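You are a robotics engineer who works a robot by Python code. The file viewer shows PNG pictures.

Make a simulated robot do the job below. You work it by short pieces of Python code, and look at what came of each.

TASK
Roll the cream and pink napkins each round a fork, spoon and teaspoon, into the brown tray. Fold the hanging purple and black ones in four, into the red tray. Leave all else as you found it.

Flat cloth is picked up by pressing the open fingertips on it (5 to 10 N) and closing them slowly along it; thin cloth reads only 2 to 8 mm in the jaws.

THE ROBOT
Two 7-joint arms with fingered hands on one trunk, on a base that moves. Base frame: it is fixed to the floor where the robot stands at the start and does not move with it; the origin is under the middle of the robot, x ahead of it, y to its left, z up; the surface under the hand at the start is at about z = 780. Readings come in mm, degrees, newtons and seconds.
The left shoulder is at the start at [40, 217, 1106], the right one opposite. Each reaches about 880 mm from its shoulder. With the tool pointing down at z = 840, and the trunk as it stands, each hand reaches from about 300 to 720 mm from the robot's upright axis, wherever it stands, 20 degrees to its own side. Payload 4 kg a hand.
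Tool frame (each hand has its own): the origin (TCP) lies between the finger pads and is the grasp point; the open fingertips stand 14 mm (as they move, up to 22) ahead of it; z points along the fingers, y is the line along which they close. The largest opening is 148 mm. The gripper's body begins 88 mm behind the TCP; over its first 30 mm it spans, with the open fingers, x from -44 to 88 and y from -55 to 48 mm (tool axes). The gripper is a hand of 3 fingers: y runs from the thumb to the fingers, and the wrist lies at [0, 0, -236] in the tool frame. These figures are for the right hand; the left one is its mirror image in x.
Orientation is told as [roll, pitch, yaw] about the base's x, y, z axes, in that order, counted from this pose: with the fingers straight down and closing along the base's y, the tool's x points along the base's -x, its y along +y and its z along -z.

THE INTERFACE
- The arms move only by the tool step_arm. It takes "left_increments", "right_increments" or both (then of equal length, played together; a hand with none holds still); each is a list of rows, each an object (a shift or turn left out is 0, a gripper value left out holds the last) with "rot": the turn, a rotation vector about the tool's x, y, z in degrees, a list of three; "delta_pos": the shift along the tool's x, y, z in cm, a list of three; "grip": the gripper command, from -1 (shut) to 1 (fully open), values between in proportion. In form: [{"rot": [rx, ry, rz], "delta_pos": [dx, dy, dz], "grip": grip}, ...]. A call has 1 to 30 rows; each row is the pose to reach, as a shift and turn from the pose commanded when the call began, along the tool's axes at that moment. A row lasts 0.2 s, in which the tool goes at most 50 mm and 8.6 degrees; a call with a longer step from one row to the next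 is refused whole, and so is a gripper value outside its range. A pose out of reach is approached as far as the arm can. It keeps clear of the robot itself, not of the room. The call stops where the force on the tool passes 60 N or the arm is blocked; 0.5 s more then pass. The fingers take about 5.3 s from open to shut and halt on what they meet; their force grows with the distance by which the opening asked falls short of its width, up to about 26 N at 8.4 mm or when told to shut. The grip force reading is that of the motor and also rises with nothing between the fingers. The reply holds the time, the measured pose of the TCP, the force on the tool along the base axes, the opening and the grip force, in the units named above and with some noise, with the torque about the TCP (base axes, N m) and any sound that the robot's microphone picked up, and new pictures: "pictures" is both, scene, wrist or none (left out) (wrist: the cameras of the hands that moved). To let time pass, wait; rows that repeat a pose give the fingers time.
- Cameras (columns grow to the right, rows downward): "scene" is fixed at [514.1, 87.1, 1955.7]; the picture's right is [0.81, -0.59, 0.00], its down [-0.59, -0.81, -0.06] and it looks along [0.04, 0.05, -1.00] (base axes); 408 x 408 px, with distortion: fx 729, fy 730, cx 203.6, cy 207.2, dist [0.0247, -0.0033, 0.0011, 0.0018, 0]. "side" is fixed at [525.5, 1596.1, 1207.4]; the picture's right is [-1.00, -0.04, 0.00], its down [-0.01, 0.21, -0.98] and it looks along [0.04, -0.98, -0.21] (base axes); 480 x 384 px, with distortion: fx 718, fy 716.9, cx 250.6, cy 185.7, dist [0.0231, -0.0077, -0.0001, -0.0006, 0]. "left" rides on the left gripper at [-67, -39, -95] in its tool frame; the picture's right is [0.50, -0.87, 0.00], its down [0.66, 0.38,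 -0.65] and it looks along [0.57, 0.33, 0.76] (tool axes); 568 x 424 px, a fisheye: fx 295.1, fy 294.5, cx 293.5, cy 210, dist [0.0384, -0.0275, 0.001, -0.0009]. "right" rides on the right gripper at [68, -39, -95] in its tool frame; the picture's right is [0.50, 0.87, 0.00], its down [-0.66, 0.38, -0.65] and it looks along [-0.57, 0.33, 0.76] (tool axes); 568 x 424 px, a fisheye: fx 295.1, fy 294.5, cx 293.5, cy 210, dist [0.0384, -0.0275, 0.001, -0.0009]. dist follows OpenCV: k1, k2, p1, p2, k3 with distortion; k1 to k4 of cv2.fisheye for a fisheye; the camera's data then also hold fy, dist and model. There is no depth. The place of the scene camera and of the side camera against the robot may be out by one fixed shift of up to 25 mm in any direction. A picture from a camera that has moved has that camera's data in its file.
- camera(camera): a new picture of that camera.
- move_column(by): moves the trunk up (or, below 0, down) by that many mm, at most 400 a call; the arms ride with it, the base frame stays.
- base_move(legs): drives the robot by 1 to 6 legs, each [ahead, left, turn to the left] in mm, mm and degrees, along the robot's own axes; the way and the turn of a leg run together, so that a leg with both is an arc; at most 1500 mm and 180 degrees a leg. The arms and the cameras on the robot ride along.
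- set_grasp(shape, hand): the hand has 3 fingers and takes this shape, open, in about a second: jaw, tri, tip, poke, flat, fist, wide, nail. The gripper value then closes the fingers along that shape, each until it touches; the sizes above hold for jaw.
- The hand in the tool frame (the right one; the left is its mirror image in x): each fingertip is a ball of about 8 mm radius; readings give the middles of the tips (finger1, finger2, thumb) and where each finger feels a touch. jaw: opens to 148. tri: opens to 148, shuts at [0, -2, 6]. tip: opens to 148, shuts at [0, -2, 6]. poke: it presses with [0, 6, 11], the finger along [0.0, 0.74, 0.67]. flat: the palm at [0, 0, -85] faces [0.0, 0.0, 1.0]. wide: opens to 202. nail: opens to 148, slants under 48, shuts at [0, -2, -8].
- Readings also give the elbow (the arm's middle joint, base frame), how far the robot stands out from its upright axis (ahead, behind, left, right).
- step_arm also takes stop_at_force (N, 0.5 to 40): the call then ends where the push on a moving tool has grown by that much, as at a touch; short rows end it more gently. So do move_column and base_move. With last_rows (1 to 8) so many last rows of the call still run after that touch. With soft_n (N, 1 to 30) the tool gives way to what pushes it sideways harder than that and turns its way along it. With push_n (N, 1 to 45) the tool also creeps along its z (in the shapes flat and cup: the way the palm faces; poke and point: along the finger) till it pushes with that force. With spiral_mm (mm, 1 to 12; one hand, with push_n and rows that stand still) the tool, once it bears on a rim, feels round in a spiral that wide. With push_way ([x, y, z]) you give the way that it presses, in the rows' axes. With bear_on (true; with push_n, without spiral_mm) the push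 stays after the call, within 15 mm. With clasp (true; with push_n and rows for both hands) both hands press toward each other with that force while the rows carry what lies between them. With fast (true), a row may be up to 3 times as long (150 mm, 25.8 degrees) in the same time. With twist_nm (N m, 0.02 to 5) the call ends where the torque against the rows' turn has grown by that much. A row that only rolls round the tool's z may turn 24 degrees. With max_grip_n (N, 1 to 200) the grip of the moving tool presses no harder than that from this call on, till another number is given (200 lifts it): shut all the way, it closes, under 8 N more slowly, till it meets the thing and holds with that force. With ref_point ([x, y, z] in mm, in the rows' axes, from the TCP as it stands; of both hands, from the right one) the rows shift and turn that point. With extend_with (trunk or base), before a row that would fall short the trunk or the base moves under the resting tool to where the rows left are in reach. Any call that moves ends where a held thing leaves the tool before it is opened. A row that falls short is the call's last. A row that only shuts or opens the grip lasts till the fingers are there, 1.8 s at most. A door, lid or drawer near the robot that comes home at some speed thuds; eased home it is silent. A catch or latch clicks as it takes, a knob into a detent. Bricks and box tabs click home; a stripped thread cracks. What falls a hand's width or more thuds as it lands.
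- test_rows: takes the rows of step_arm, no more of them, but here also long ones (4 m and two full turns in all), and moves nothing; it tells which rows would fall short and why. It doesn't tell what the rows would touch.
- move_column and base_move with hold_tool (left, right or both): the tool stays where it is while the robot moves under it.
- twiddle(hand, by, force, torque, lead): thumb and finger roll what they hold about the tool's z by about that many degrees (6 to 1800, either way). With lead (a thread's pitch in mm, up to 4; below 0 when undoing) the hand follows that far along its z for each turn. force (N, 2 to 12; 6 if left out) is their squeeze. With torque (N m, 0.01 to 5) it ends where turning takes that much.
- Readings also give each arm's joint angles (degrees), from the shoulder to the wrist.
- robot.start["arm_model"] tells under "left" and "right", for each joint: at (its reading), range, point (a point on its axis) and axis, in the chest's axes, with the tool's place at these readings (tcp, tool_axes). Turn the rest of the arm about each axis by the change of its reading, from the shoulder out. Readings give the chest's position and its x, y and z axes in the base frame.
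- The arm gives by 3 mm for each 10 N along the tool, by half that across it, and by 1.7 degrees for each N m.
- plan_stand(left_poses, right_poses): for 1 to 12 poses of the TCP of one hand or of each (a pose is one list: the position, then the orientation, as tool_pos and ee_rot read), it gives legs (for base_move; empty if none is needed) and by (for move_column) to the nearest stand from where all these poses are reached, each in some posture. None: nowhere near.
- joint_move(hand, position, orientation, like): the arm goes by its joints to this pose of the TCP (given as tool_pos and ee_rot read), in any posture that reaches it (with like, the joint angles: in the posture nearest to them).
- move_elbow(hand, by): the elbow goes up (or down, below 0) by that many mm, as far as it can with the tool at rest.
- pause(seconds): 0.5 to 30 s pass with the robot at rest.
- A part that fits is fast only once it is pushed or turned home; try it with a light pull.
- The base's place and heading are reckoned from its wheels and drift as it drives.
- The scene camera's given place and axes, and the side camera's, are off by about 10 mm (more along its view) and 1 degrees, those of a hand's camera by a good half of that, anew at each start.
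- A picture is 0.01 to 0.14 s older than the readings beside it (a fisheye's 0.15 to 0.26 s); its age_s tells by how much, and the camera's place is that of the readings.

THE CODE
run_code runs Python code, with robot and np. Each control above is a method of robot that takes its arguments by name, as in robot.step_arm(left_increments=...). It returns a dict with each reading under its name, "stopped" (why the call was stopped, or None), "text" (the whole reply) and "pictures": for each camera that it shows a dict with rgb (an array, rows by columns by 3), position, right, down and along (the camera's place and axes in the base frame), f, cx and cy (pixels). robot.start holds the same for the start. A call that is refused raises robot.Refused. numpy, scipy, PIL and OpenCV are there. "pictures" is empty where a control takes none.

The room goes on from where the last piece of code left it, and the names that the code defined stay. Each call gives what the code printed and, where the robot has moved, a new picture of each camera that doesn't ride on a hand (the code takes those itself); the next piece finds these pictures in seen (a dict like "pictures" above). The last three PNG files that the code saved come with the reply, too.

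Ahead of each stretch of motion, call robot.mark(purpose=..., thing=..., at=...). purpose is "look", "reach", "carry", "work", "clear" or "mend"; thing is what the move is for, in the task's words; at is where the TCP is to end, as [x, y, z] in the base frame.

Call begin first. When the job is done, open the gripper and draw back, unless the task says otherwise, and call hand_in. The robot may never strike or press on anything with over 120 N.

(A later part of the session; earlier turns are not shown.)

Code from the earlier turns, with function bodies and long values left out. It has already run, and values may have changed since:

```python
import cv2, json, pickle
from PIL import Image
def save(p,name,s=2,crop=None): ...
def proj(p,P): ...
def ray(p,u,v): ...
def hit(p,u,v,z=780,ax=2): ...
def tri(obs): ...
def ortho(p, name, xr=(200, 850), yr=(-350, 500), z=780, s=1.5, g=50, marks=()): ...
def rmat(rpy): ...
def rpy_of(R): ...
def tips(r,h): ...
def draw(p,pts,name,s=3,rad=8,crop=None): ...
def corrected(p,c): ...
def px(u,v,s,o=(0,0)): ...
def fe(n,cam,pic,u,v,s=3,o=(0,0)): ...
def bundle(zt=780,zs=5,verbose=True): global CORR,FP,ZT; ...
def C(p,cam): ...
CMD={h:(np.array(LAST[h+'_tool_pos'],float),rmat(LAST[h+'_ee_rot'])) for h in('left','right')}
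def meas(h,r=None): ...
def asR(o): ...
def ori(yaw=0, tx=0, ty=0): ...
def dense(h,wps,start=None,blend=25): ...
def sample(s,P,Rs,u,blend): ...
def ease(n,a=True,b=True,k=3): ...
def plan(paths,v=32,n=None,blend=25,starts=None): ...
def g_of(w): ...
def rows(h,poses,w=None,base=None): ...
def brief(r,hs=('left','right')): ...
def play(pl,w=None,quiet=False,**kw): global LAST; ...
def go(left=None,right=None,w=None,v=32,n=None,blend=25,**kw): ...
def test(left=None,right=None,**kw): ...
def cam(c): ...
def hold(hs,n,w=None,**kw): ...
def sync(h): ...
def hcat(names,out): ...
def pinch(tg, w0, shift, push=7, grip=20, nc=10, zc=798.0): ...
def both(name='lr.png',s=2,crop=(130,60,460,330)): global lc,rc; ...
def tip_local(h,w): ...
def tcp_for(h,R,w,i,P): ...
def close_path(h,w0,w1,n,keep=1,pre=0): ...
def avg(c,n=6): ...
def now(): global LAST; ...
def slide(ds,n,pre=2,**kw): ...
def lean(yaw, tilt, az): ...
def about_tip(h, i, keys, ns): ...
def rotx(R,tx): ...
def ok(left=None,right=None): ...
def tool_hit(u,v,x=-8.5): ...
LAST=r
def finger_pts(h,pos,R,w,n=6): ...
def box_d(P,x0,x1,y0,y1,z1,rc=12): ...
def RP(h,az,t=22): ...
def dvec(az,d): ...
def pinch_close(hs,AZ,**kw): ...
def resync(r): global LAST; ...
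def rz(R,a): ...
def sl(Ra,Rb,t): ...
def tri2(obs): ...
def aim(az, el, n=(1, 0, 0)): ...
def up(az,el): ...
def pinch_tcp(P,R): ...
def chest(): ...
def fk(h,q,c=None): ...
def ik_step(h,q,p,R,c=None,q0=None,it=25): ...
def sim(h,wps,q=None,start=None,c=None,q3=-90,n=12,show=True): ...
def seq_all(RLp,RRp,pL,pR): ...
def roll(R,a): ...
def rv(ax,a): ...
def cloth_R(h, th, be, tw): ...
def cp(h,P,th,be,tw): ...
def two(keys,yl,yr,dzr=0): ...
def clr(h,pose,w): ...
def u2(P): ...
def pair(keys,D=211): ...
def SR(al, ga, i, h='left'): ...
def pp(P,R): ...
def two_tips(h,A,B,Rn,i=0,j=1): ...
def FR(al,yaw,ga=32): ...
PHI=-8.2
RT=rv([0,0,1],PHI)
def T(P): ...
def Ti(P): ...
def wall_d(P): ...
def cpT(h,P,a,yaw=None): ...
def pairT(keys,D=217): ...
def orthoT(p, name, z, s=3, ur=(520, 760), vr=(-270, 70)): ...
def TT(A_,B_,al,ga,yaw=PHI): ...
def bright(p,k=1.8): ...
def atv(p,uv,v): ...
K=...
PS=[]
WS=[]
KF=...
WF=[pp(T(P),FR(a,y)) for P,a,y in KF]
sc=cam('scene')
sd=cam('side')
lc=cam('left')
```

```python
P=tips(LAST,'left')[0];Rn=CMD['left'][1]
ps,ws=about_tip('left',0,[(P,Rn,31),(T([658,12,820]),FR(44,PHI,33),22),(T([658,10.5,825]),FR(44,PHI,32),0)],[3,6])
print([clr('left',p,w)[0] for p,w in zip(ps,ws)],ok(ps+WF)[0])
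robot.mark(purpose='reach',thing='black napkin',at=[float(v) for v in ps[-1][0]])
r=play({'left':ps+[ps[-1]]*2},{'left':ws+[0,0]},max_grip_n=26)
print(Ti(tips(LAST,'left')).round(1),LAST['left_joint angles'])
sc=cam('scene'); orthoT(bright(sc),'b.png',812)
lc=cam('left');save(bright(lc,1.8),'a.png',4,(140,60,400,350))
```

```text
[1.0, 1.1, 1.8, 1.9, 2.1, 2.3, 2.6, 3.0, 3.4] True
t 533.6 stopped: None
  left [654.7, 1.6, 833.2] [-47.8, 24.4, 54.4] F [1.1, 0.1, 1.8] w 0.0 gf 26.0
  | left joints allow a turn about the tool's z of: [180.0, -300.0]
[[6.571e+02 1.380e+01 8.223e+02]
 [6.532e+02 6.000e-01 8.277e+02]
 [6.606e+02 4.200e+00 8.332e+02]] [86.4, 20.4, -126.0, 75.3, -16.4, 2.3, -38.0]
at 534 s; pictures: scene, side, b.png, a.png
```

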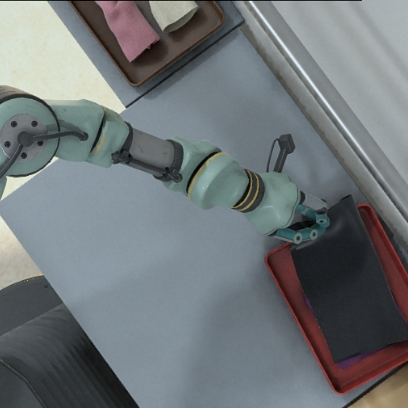

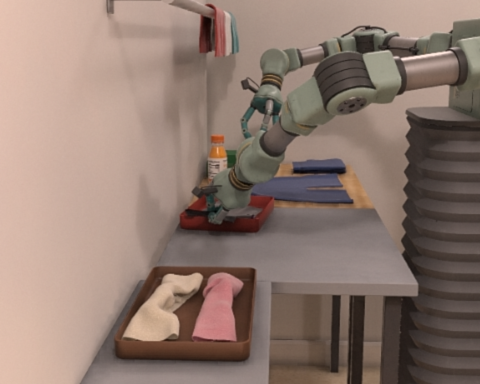

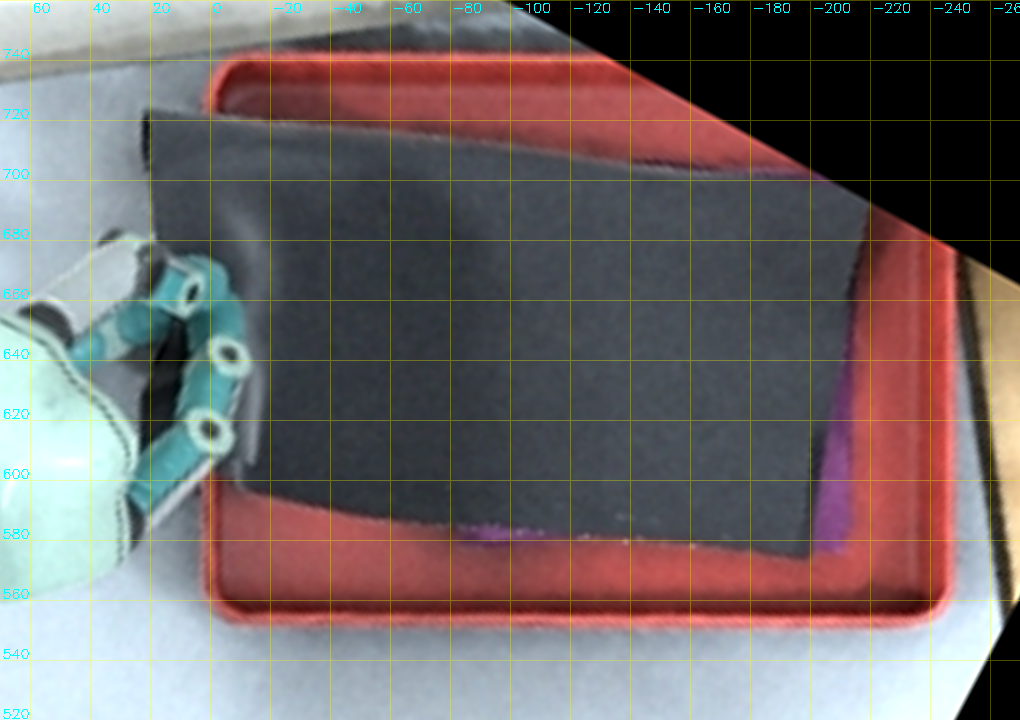

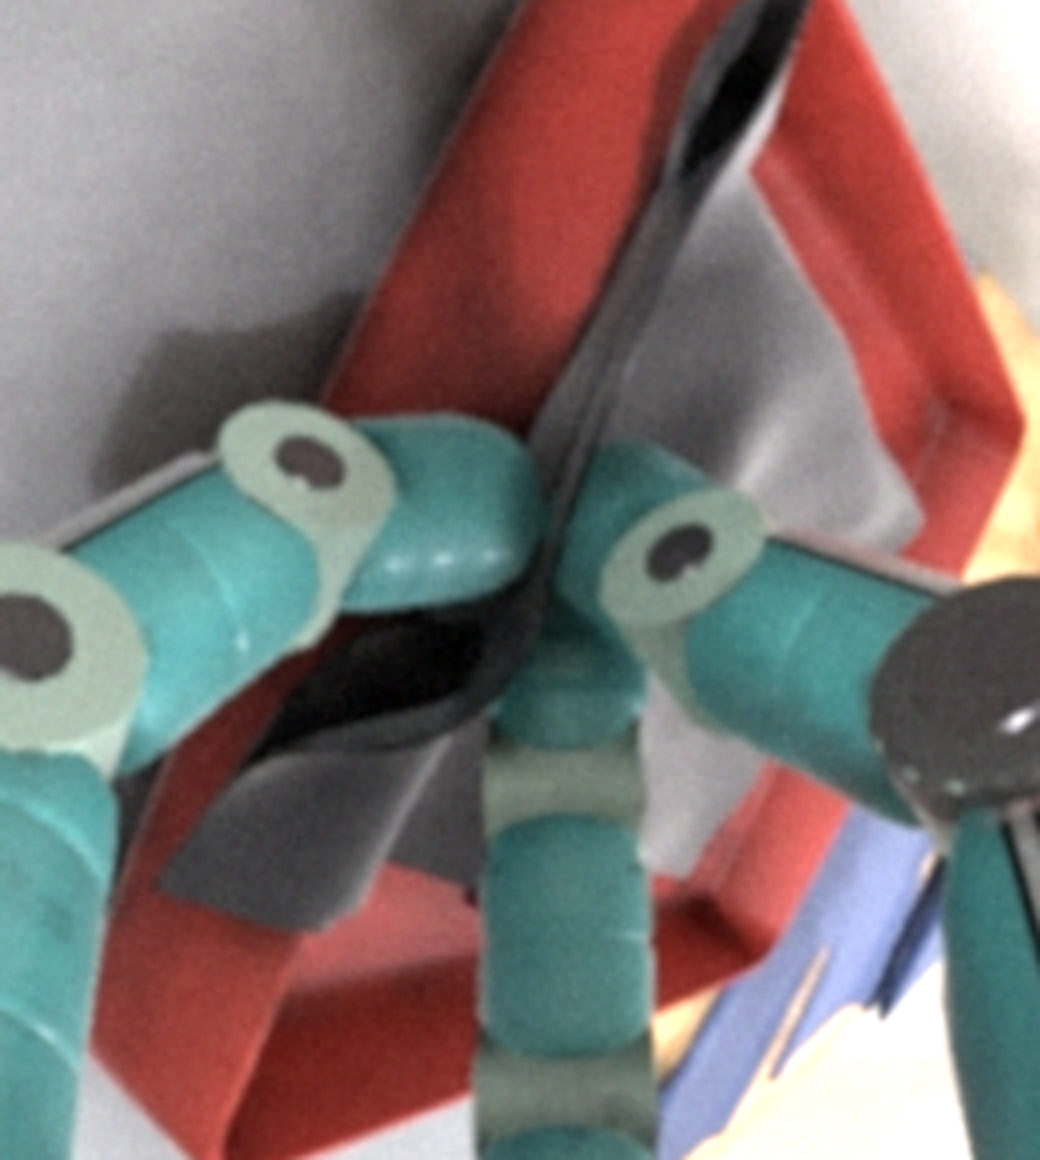

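```python
print(LAST['text'][:420])
ims=[robot.camera(camera='left') for _ in range(6)]
print([ (i.get('left_width'),i.get('left_grip_force')) for i in ims])
m=np.mean([i['pictures']['left']['rgb'].astype(float) for i in ims],0)[140:270,210:340]
Image.fromarray(cv2.resize(np.clip((m/255)**.7*255*1.6,0,255).astype(np.uint8),None,fx=8,fy=8,interpolation=cv2.INTER_CUBIC)).save('a.png')
m=np.mean([robot.camera(camera='scene')['pictures']['scene']['rgb'].astype(float) for _ in range(6)],0)[185:265,275:355]
Image.fromarray(cv2.resize(np.clip(m*1.9,0,255).astype(np.uint8),None,fx=11,fy=11,interpolation=cv2.INTER_CUBIC)).save('b.png')
m=np.mean([robot.camera(camera='side')['pictures']['side']['rgb'].astype(float) for _ in range(6)],0)[190:235,178:258]
Image.fromarray(cv2.resize(np.clip(m*1.9,0,255).astype(np.uint8),None,fx=13,fy=13,interpolation=cv2.INTER_CUBIC)).save('c.png')
```

```text
clock: 533.6
left_tool_pos: [654.7, 1.6, 833.2]
left_ee_rot: [-47.8, 24.4, 54.4]
left_ft_force: [1.1, 0.1, 1.8]
left_mean force: [0.99, 0.58, 1.6]
left_wrist_torque: [0.1, 0.19, -0.17]
left_width: 0.0
left_grip_force: 26.0
left_shape: jaw
left_fingertips: [[-10.4, 5.6, 4.7], [4.2, 4.3, 7.1], [0.4, -4.7, 5.5]]
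left_joint angles: [86.4, 20.4, -126.0, 75.3, -16.4, 2.3, -38.0]
left_elbow: [389.0, 321.0, 1144.0]
right_too
[(None, None), (None, None), (None, None), (None, None), (None, None), (None, None)]
at 534 s; pictures: a.png, b.png, c.png
```

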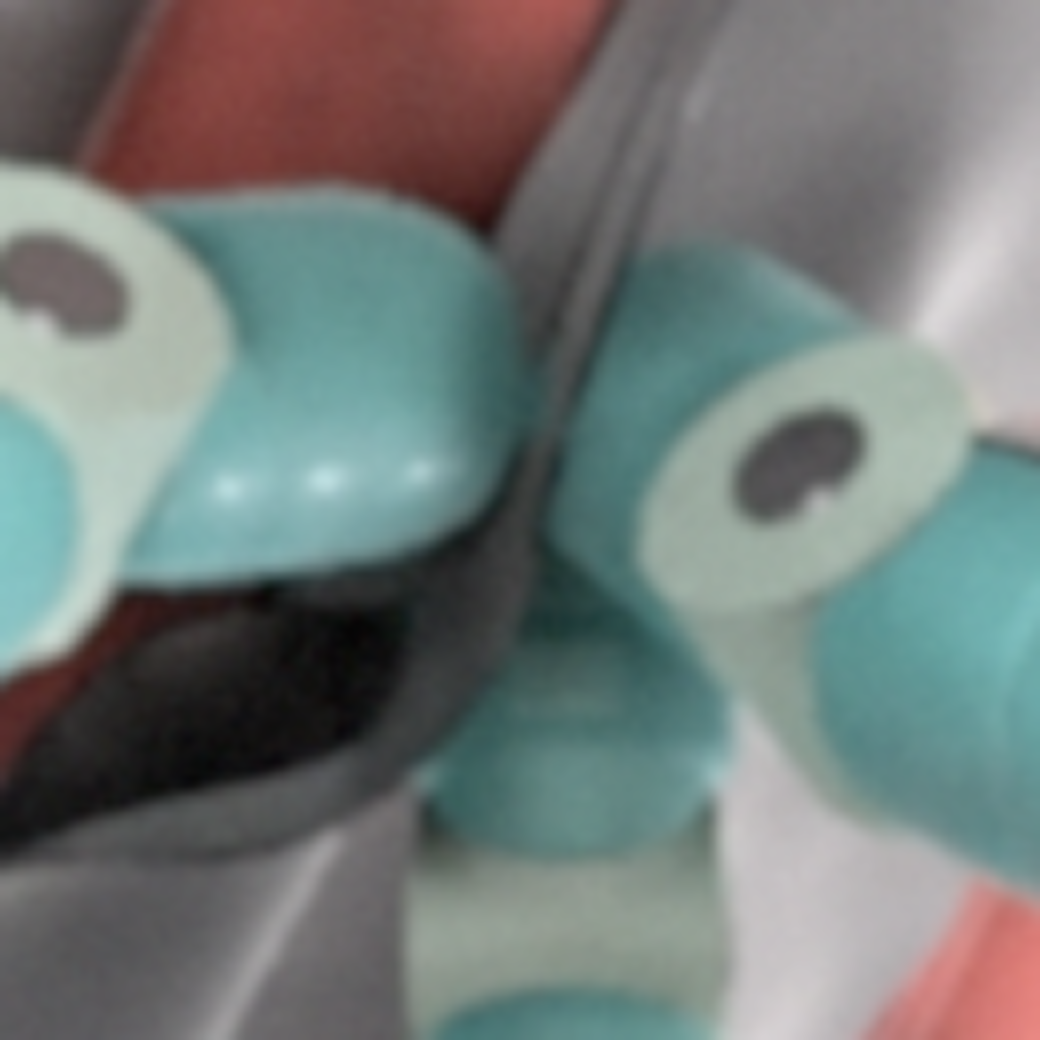

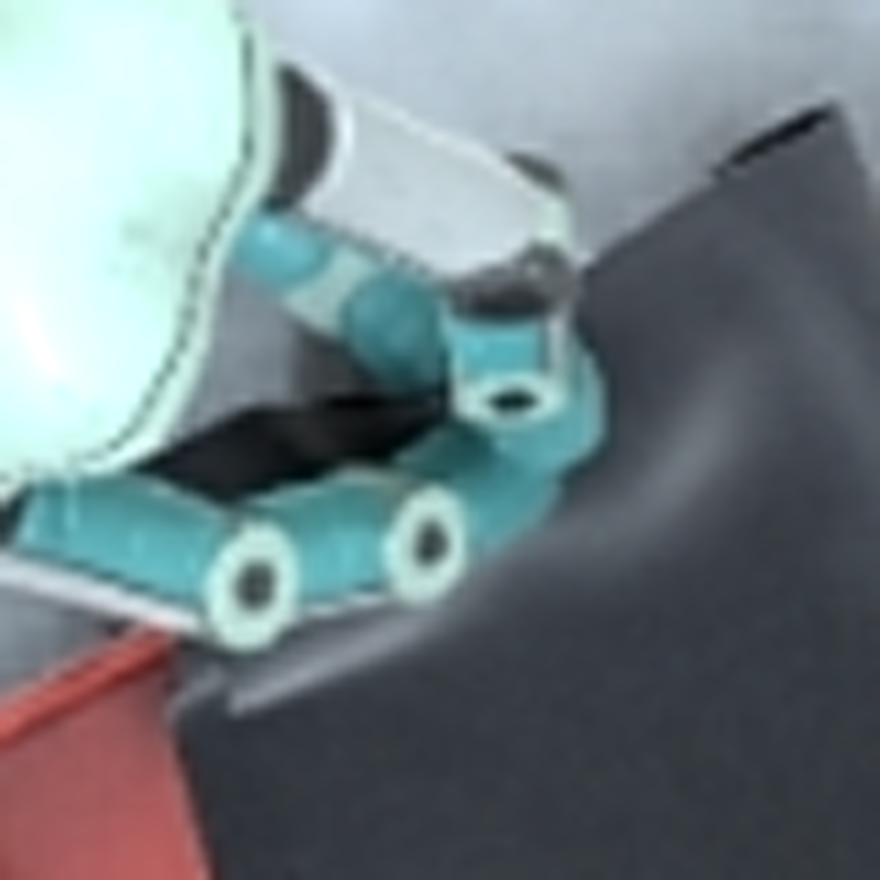

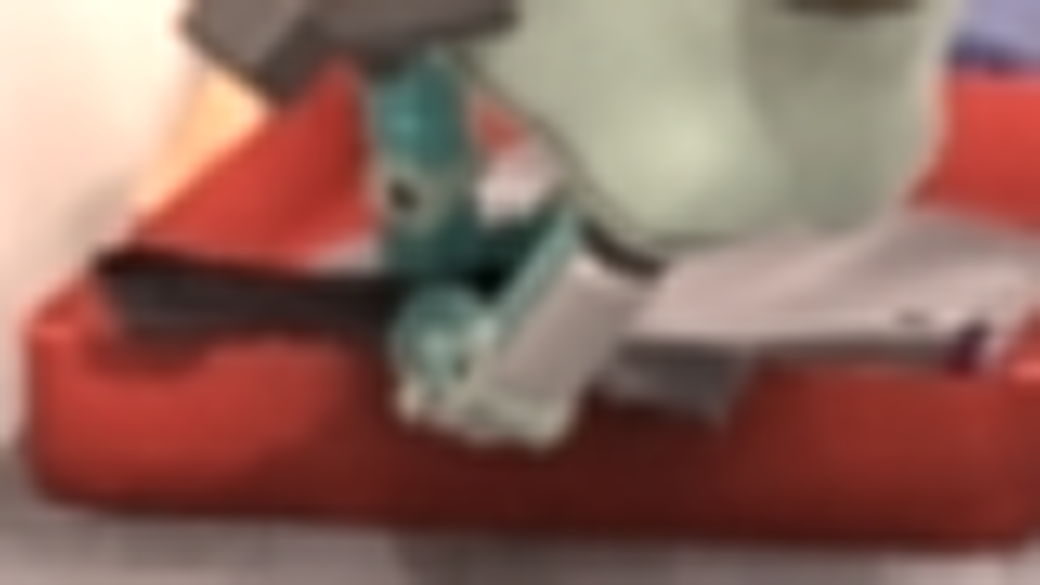

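```python
W=[pp(T((658,2,852)),FR(41,-8.5))]
print(ok(W+WF[1:])[0])
robot.mark(purpose='work',thing='black napkin',at=[float(v) for v in W[-1][0]])
r=go(W,v=12)
print(LAST['left_fingertips'],LAST['left_joint angles'])
sc=cam('scene'); orthoT(bright(sc),'b.png',812)
sd=cam('side'); save(bright(sd),'c.png',10,(175,180,280,240))
lc=cam('left');save(bright(lc,1.8),'a.png',4,(140,60,400,350))
```

```text
True
t 535.0 stopped: None
  left [654.8, -1.5, 853.9] [-46.6, 22.0, 54.5] F [0.8, 0.8, 1.1] w 0.0 gf 26.5
  | left joints allow a turn about the tool's z of: [200.0, -300.0]
[[-10.4, 5.6, 4.7], [4.2, 4.3, 7.1], [-0.1, -4.6, 6.3]] [92.2, 18.3, -131.5, 78.1, -14.1, 0.5, -34.9]
at 535 s; pictures: scene, side, b.png, c.png, a.png
```

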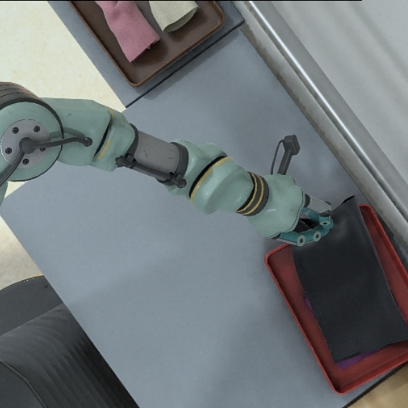

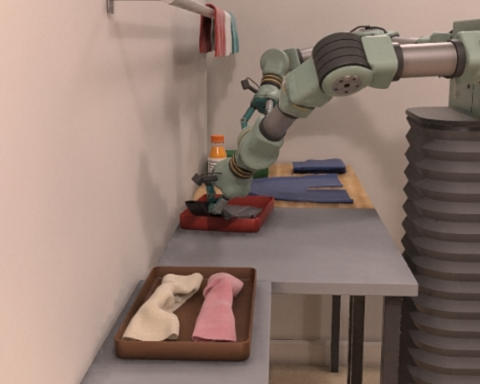

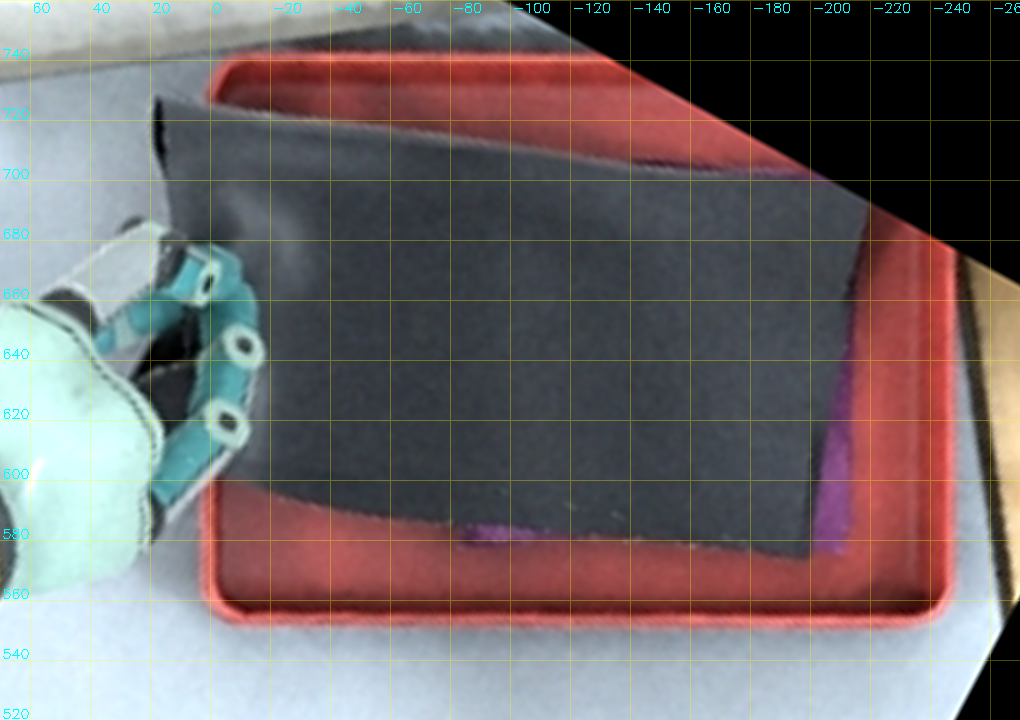

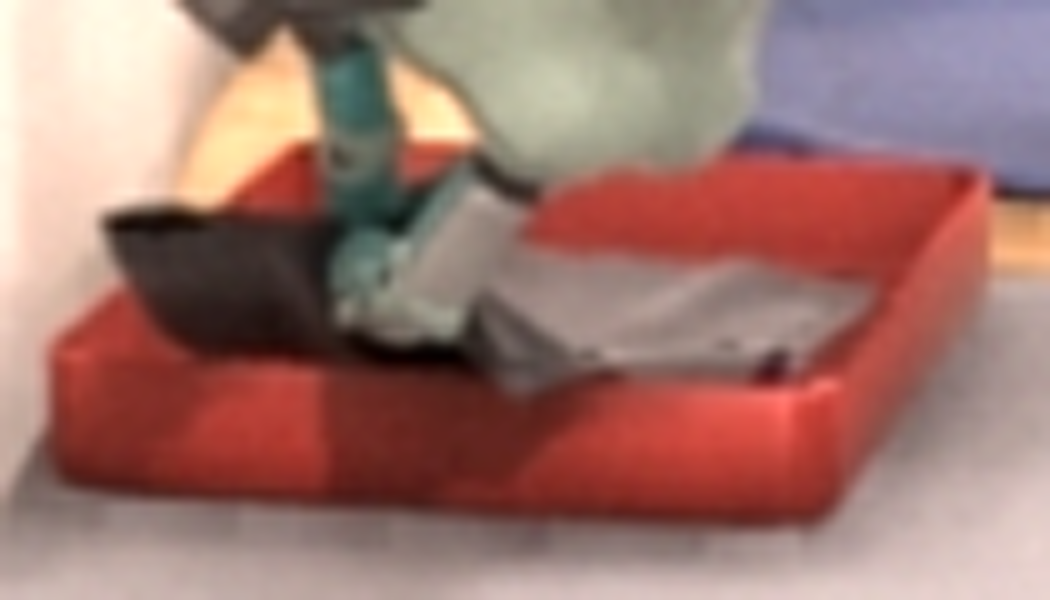

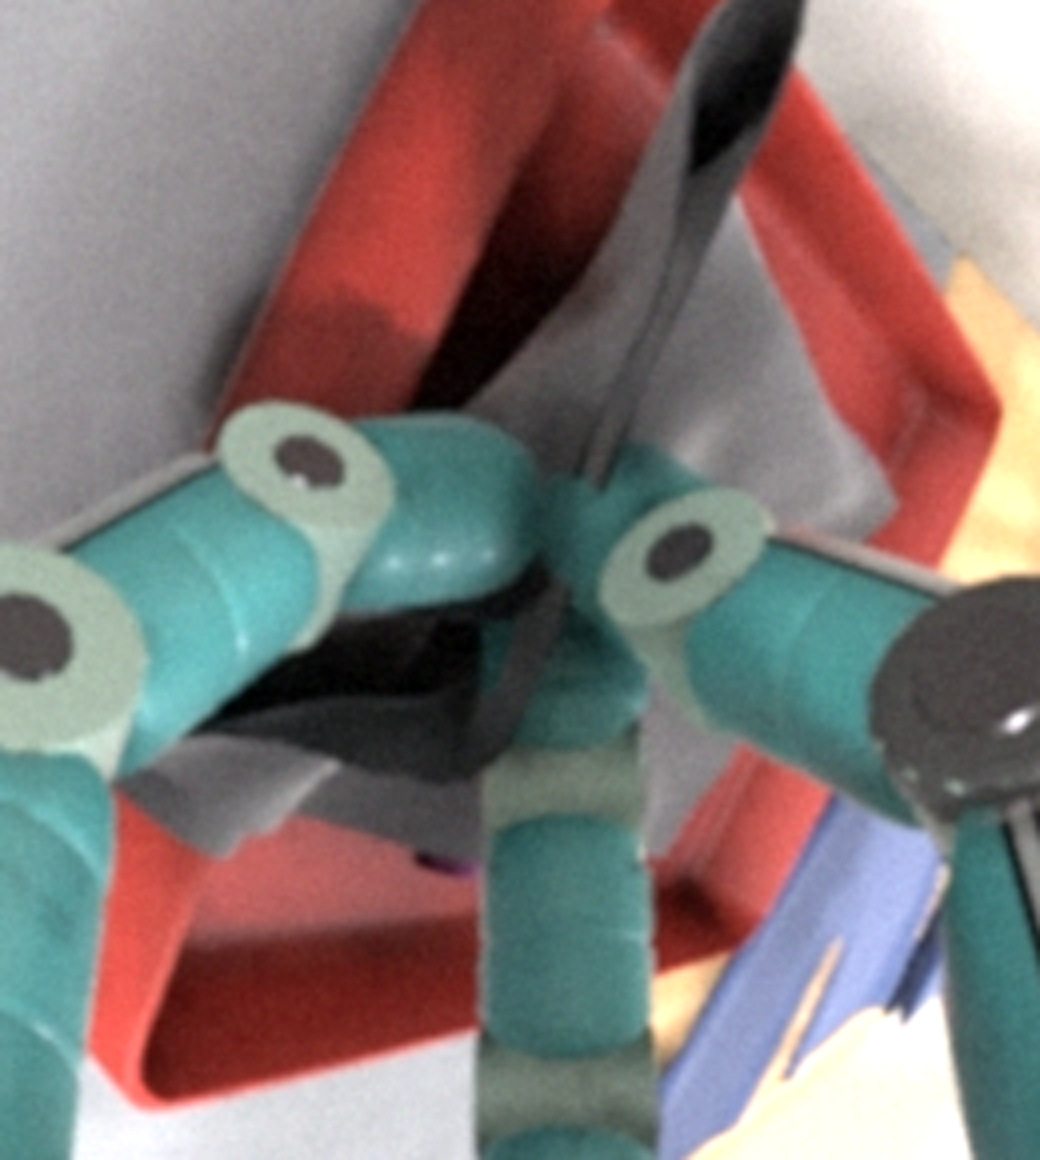

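```python
KF=[((657,-22,873),36,-10),((654,-55,894),29,-11),((650,-90,902),21,-13),((646,-126,890),12,-15),((643,-154,868),4,-16)]
WF=[pp(T(P),FR(a,y)) for P,a,y in KF]
for al in (-4,-10,-16): print(al,ok(WF+[pp(T((640,-176,840)),FR(al,-17))])[1][:160])
o=ok(WF)
if o[0]:
    robot.mark(purpose='work',thing='black napkin',at=[float(v) for v in WF[-1][0]])
    r=go(WF,v=15,blend=15)
    print(LAST['left_fingertips'],LAST['left_joint angles'])
    sc=cam('scene'); orthoT(bright(sc),'b.png',805)
    sd=cam('side'); save(bright(sd),'c.png',10,(175,175,280,235))
    lc=cam('left');save(bright(lc,1.6),'a.png',2)
```

```text
-4 every row is in reach
left fingertips at the last pose, as now bent (base frame): [[618.0, -167.0, 841.0], [611.0, -179.0, 834.0], [617.0, -182.0, 841.0]]
-10 every row is in reach
left fingertips at the last pose, as now bent (base frame): [[618.0, -167.0, 842.0], [611.0, -178.0, 834.0], [617.0, -182.0, 841.0]]
-16 every row is in reach
left fingertips at the last pose, as now bent (base frame): [[618.0, -167.0, 843.0], [611.0, -178.0, 834.0], [617.0, -182.0, 840.0]]
t 540.9 stopped: None
  left [617.3, -156.3, 871.6] [-30.3, -11.4, 48.2] F [0.8, 0.8, 1.9] w 0.0 gf 25.8
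  | left joints allow a turn about the tool's z of: [210.0, -170.0]
[[-9.9, 7.1, 4.5], [4.2, 4.3, 7.1], [-0.1, -4.6, 6.3]] [88.4, -7.4, -110.3, 68.1, -132.2, 62.8, 27.9]
at 541 s; pictures: scene, side, b.png, c.png, a.png
```

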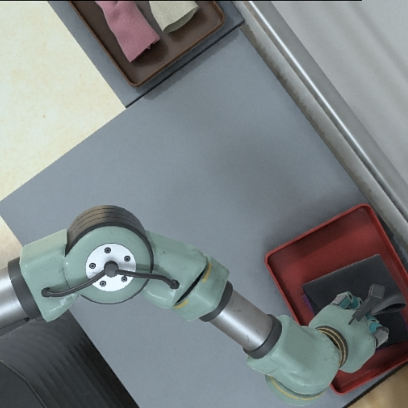

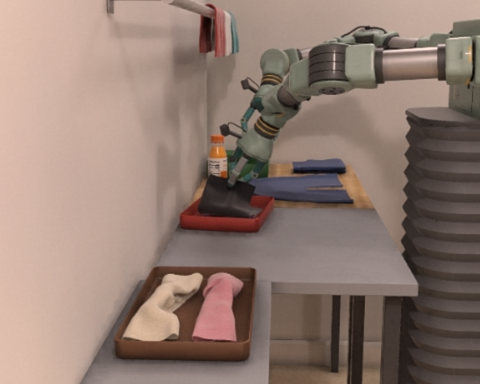

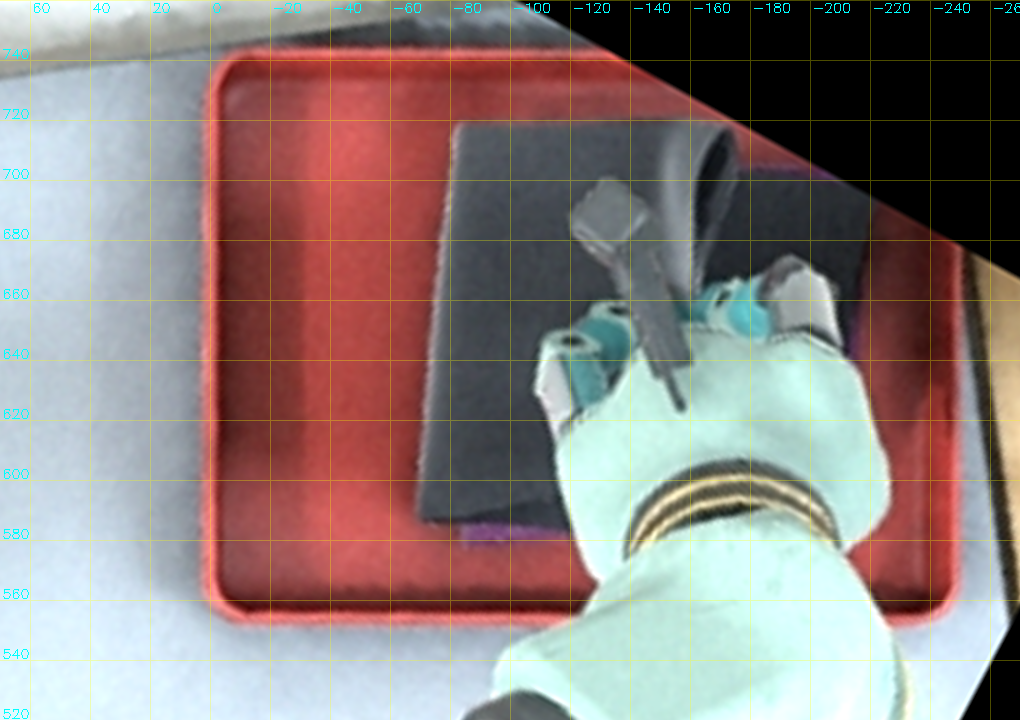

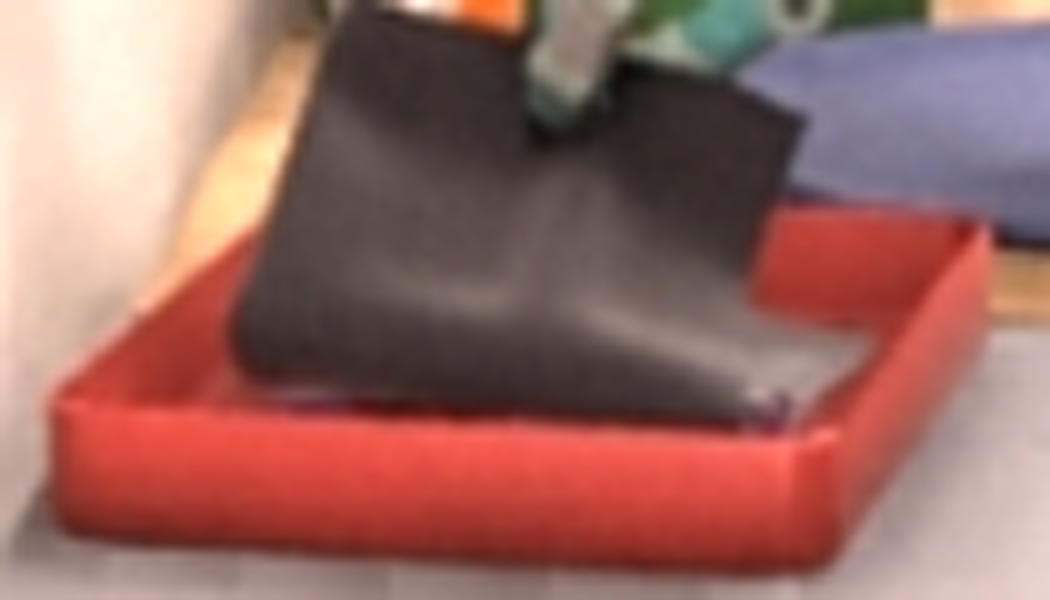

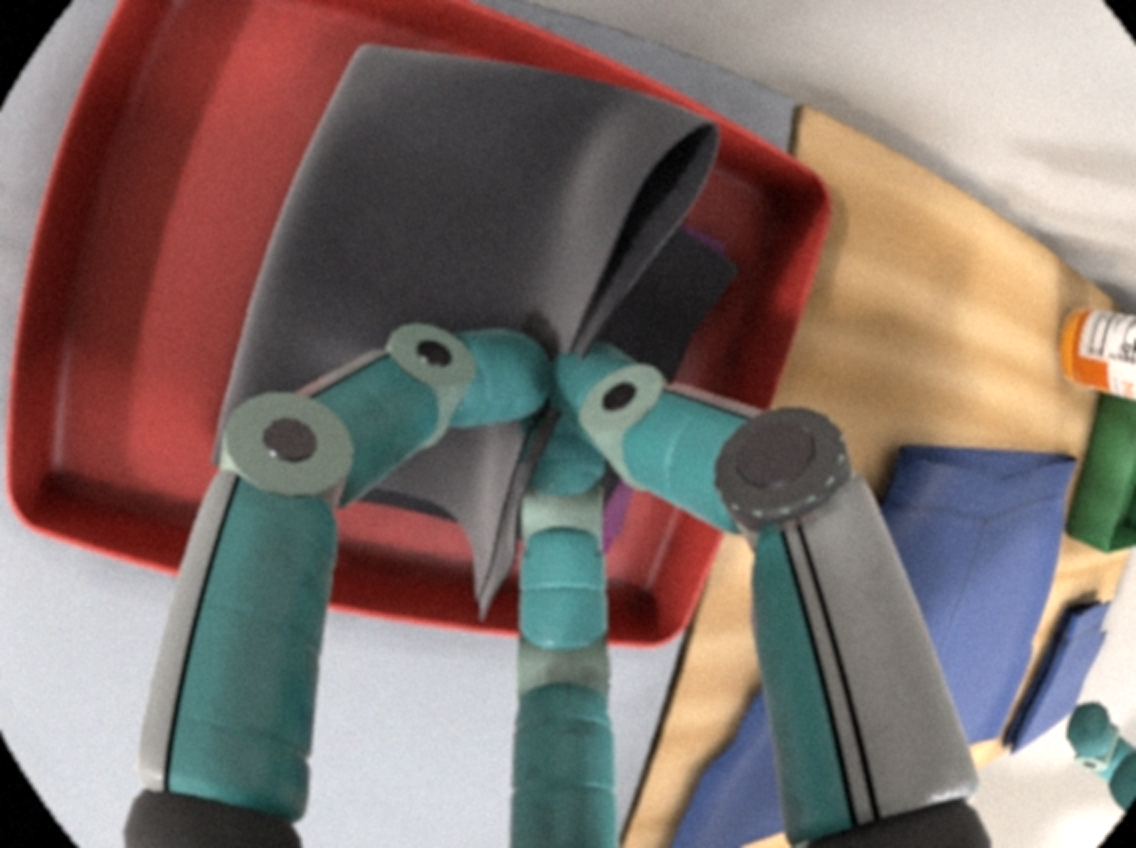

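```python
for al in (-16,-12,-8,-4):
    W=[pp(T((641,-175,853)),FR(al/2+1,-17)),pp(T((638,-191,833)),FR(al,-18))];o=ok(W);print(al,o[1][:120],clr('left',W[-1],30))
    if o[0]: break
robot.mark(purpose='work',thing='black napkin',at=[float(v) for v in W[-1][0]])
r=go(W,v=13,blend=10)
sc=cam('scene'); orthoT(bright(sc),'b.png',808)
sd=cam('side'); save(bright(sd),'c.png',10,(175,175,280,235))
lc=cam('left');rc=cam('right');Image.fromarray(np.hstack([cv2.resize(bright(lc,1.6)['rgb'],None,fx=1.6,fy=1.6),cv2.resize(bright(rc,1.6)['rgb'][:170,170:420],(998,678))])).save('a.png')
```

```text
-16 every row is in reach
left fingertips at the last pose, as now bent (base frame): [[613.0, -182.0, 836.0], [607.0, -192. (20.6, 810.0)
t 544.1 stopped: None
  left [607.0, -192.0, 838.7] [-20.8, -28.9, 43.2] F [0.5, 0.3, 2.0] w 0.0 gf 25.9
  | left joints allow a turn about the tool's z of: [170.0, -170.0]
at 544 s; pictures: scene, side, b.png, c.png, a.png
```

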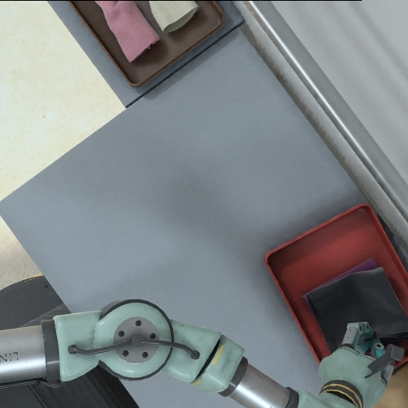

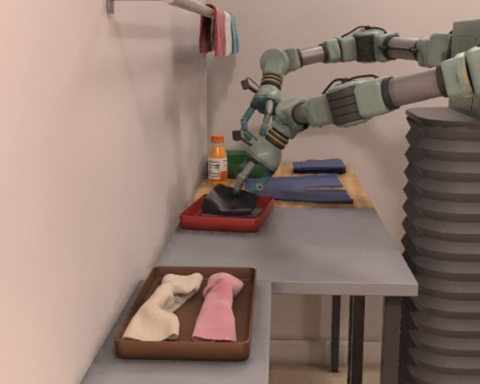

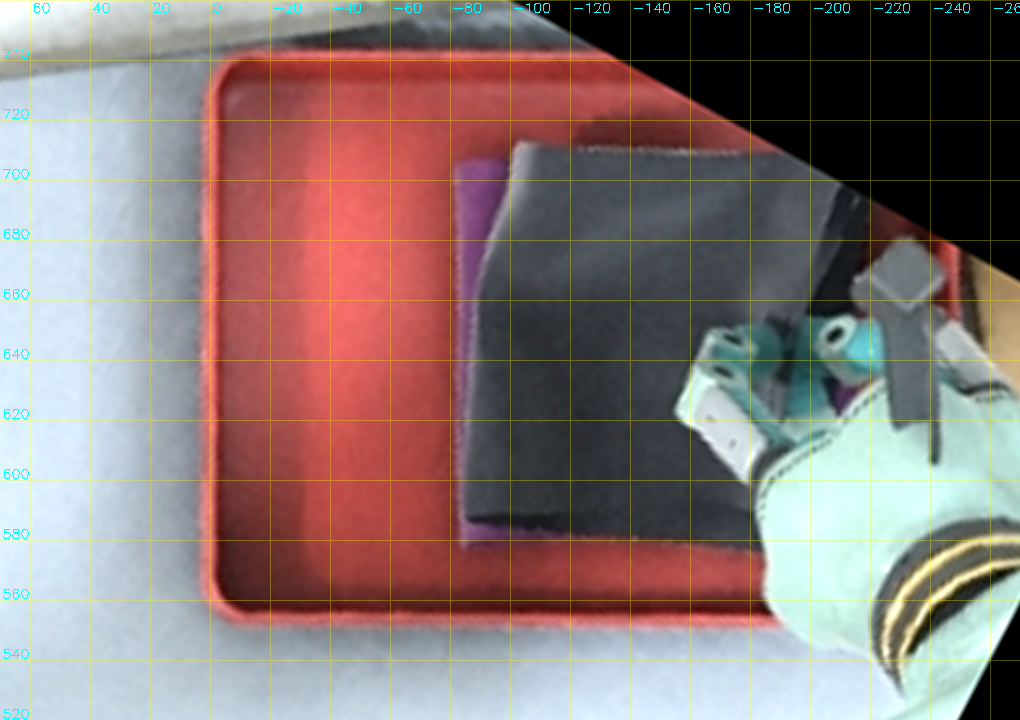

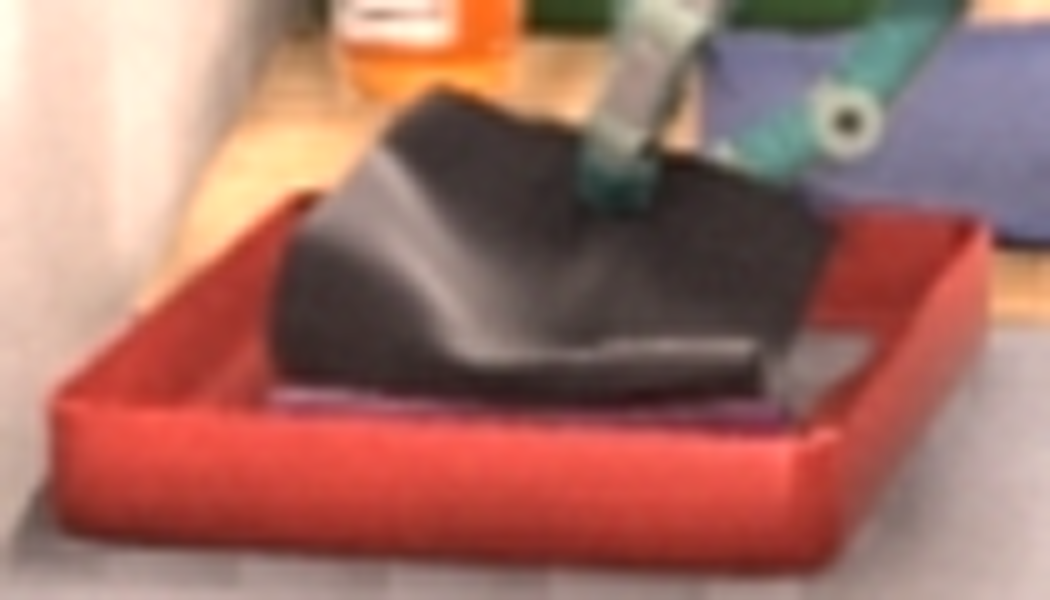

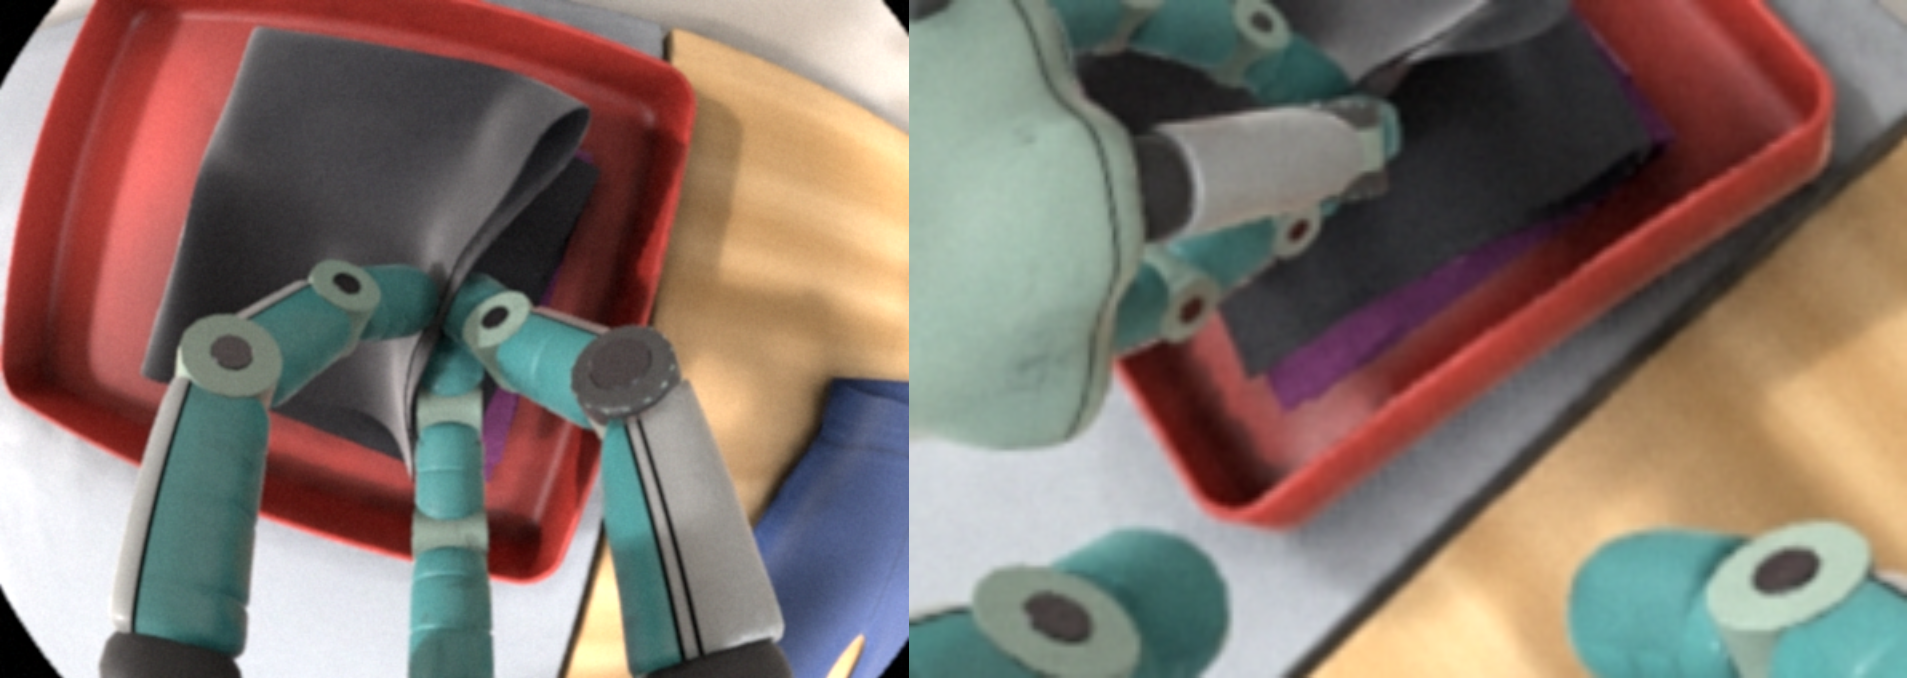

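```python
P=tips(LAST,'left')[0];Rn=CMD['left'][1];P=CMD['left'][0]+Rn@tip_local('left',0)[0];print(Ti(P))
keys=[(P,Rn,0),(P+RT@[0,0,0],FR(-12,-18),14),(P+RT@[0,-3,-4],FR(2,-17),28),(P+RT@[-1,-7,-6],FR(14,-16),34),(P+RT@[-2,-6,8],FR(18,-15),36),(P+RT@[-6,2,36],FR(20,-14),40)]
ps,ws=about_tip('left',0,keys,[3,3,2,2,2])
print([clr('left',p,w) for p,w in zip(ps,ws)])
o=ok(ps);print(o[0])
if o[0]:
    robot.mark(purpose='clear',thing='black napkin',at=[float(v) for v in ps[-1][0]])
    r=play({'left':ps},{'left':ws})
    sc=cam('scene'); orthoT(bright(sc),'b.png',808)
    sd=cam('side'); save(bright(sd),'c.png',10,(175,175,280,235))
    lc=cam('left');rc=cam('right');Image.fromarray(np.hstack([cv2.resize(bright(lc,1.6)['rgb'],None,fx=1.6,fy=1.6),cv2.resize(bright(rc,1.6)['rgb'][:170,170:420],(998,678))])).save('a.png')
```

```text
[ 639.82178823 -183.5663065   834.3071648 ]
[(26.9, 817.0), (25.7, 815.5), (24.7, 814.1), (25.1, 813.0), (25.8, 812.4), (20.9, 812.5), (16.5, 814.6), (13.1, 817.3), (17.7, 825.6), (23.8, 833.3), (37.7, 847.3), (52.2, 861.3)]
True
t 547.0 stopped: None
  left [598.0, -203.6, 886.8] [-37.2, 3.5, 50.9] F [1.3, 0.4, 1.1] w 40.0 gf 0.1
  | left joints allow a turn about the tool's z of: [230.0, -160.0]
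at 547 s; pictures: scene, side, b.png, c.png, a.png
```

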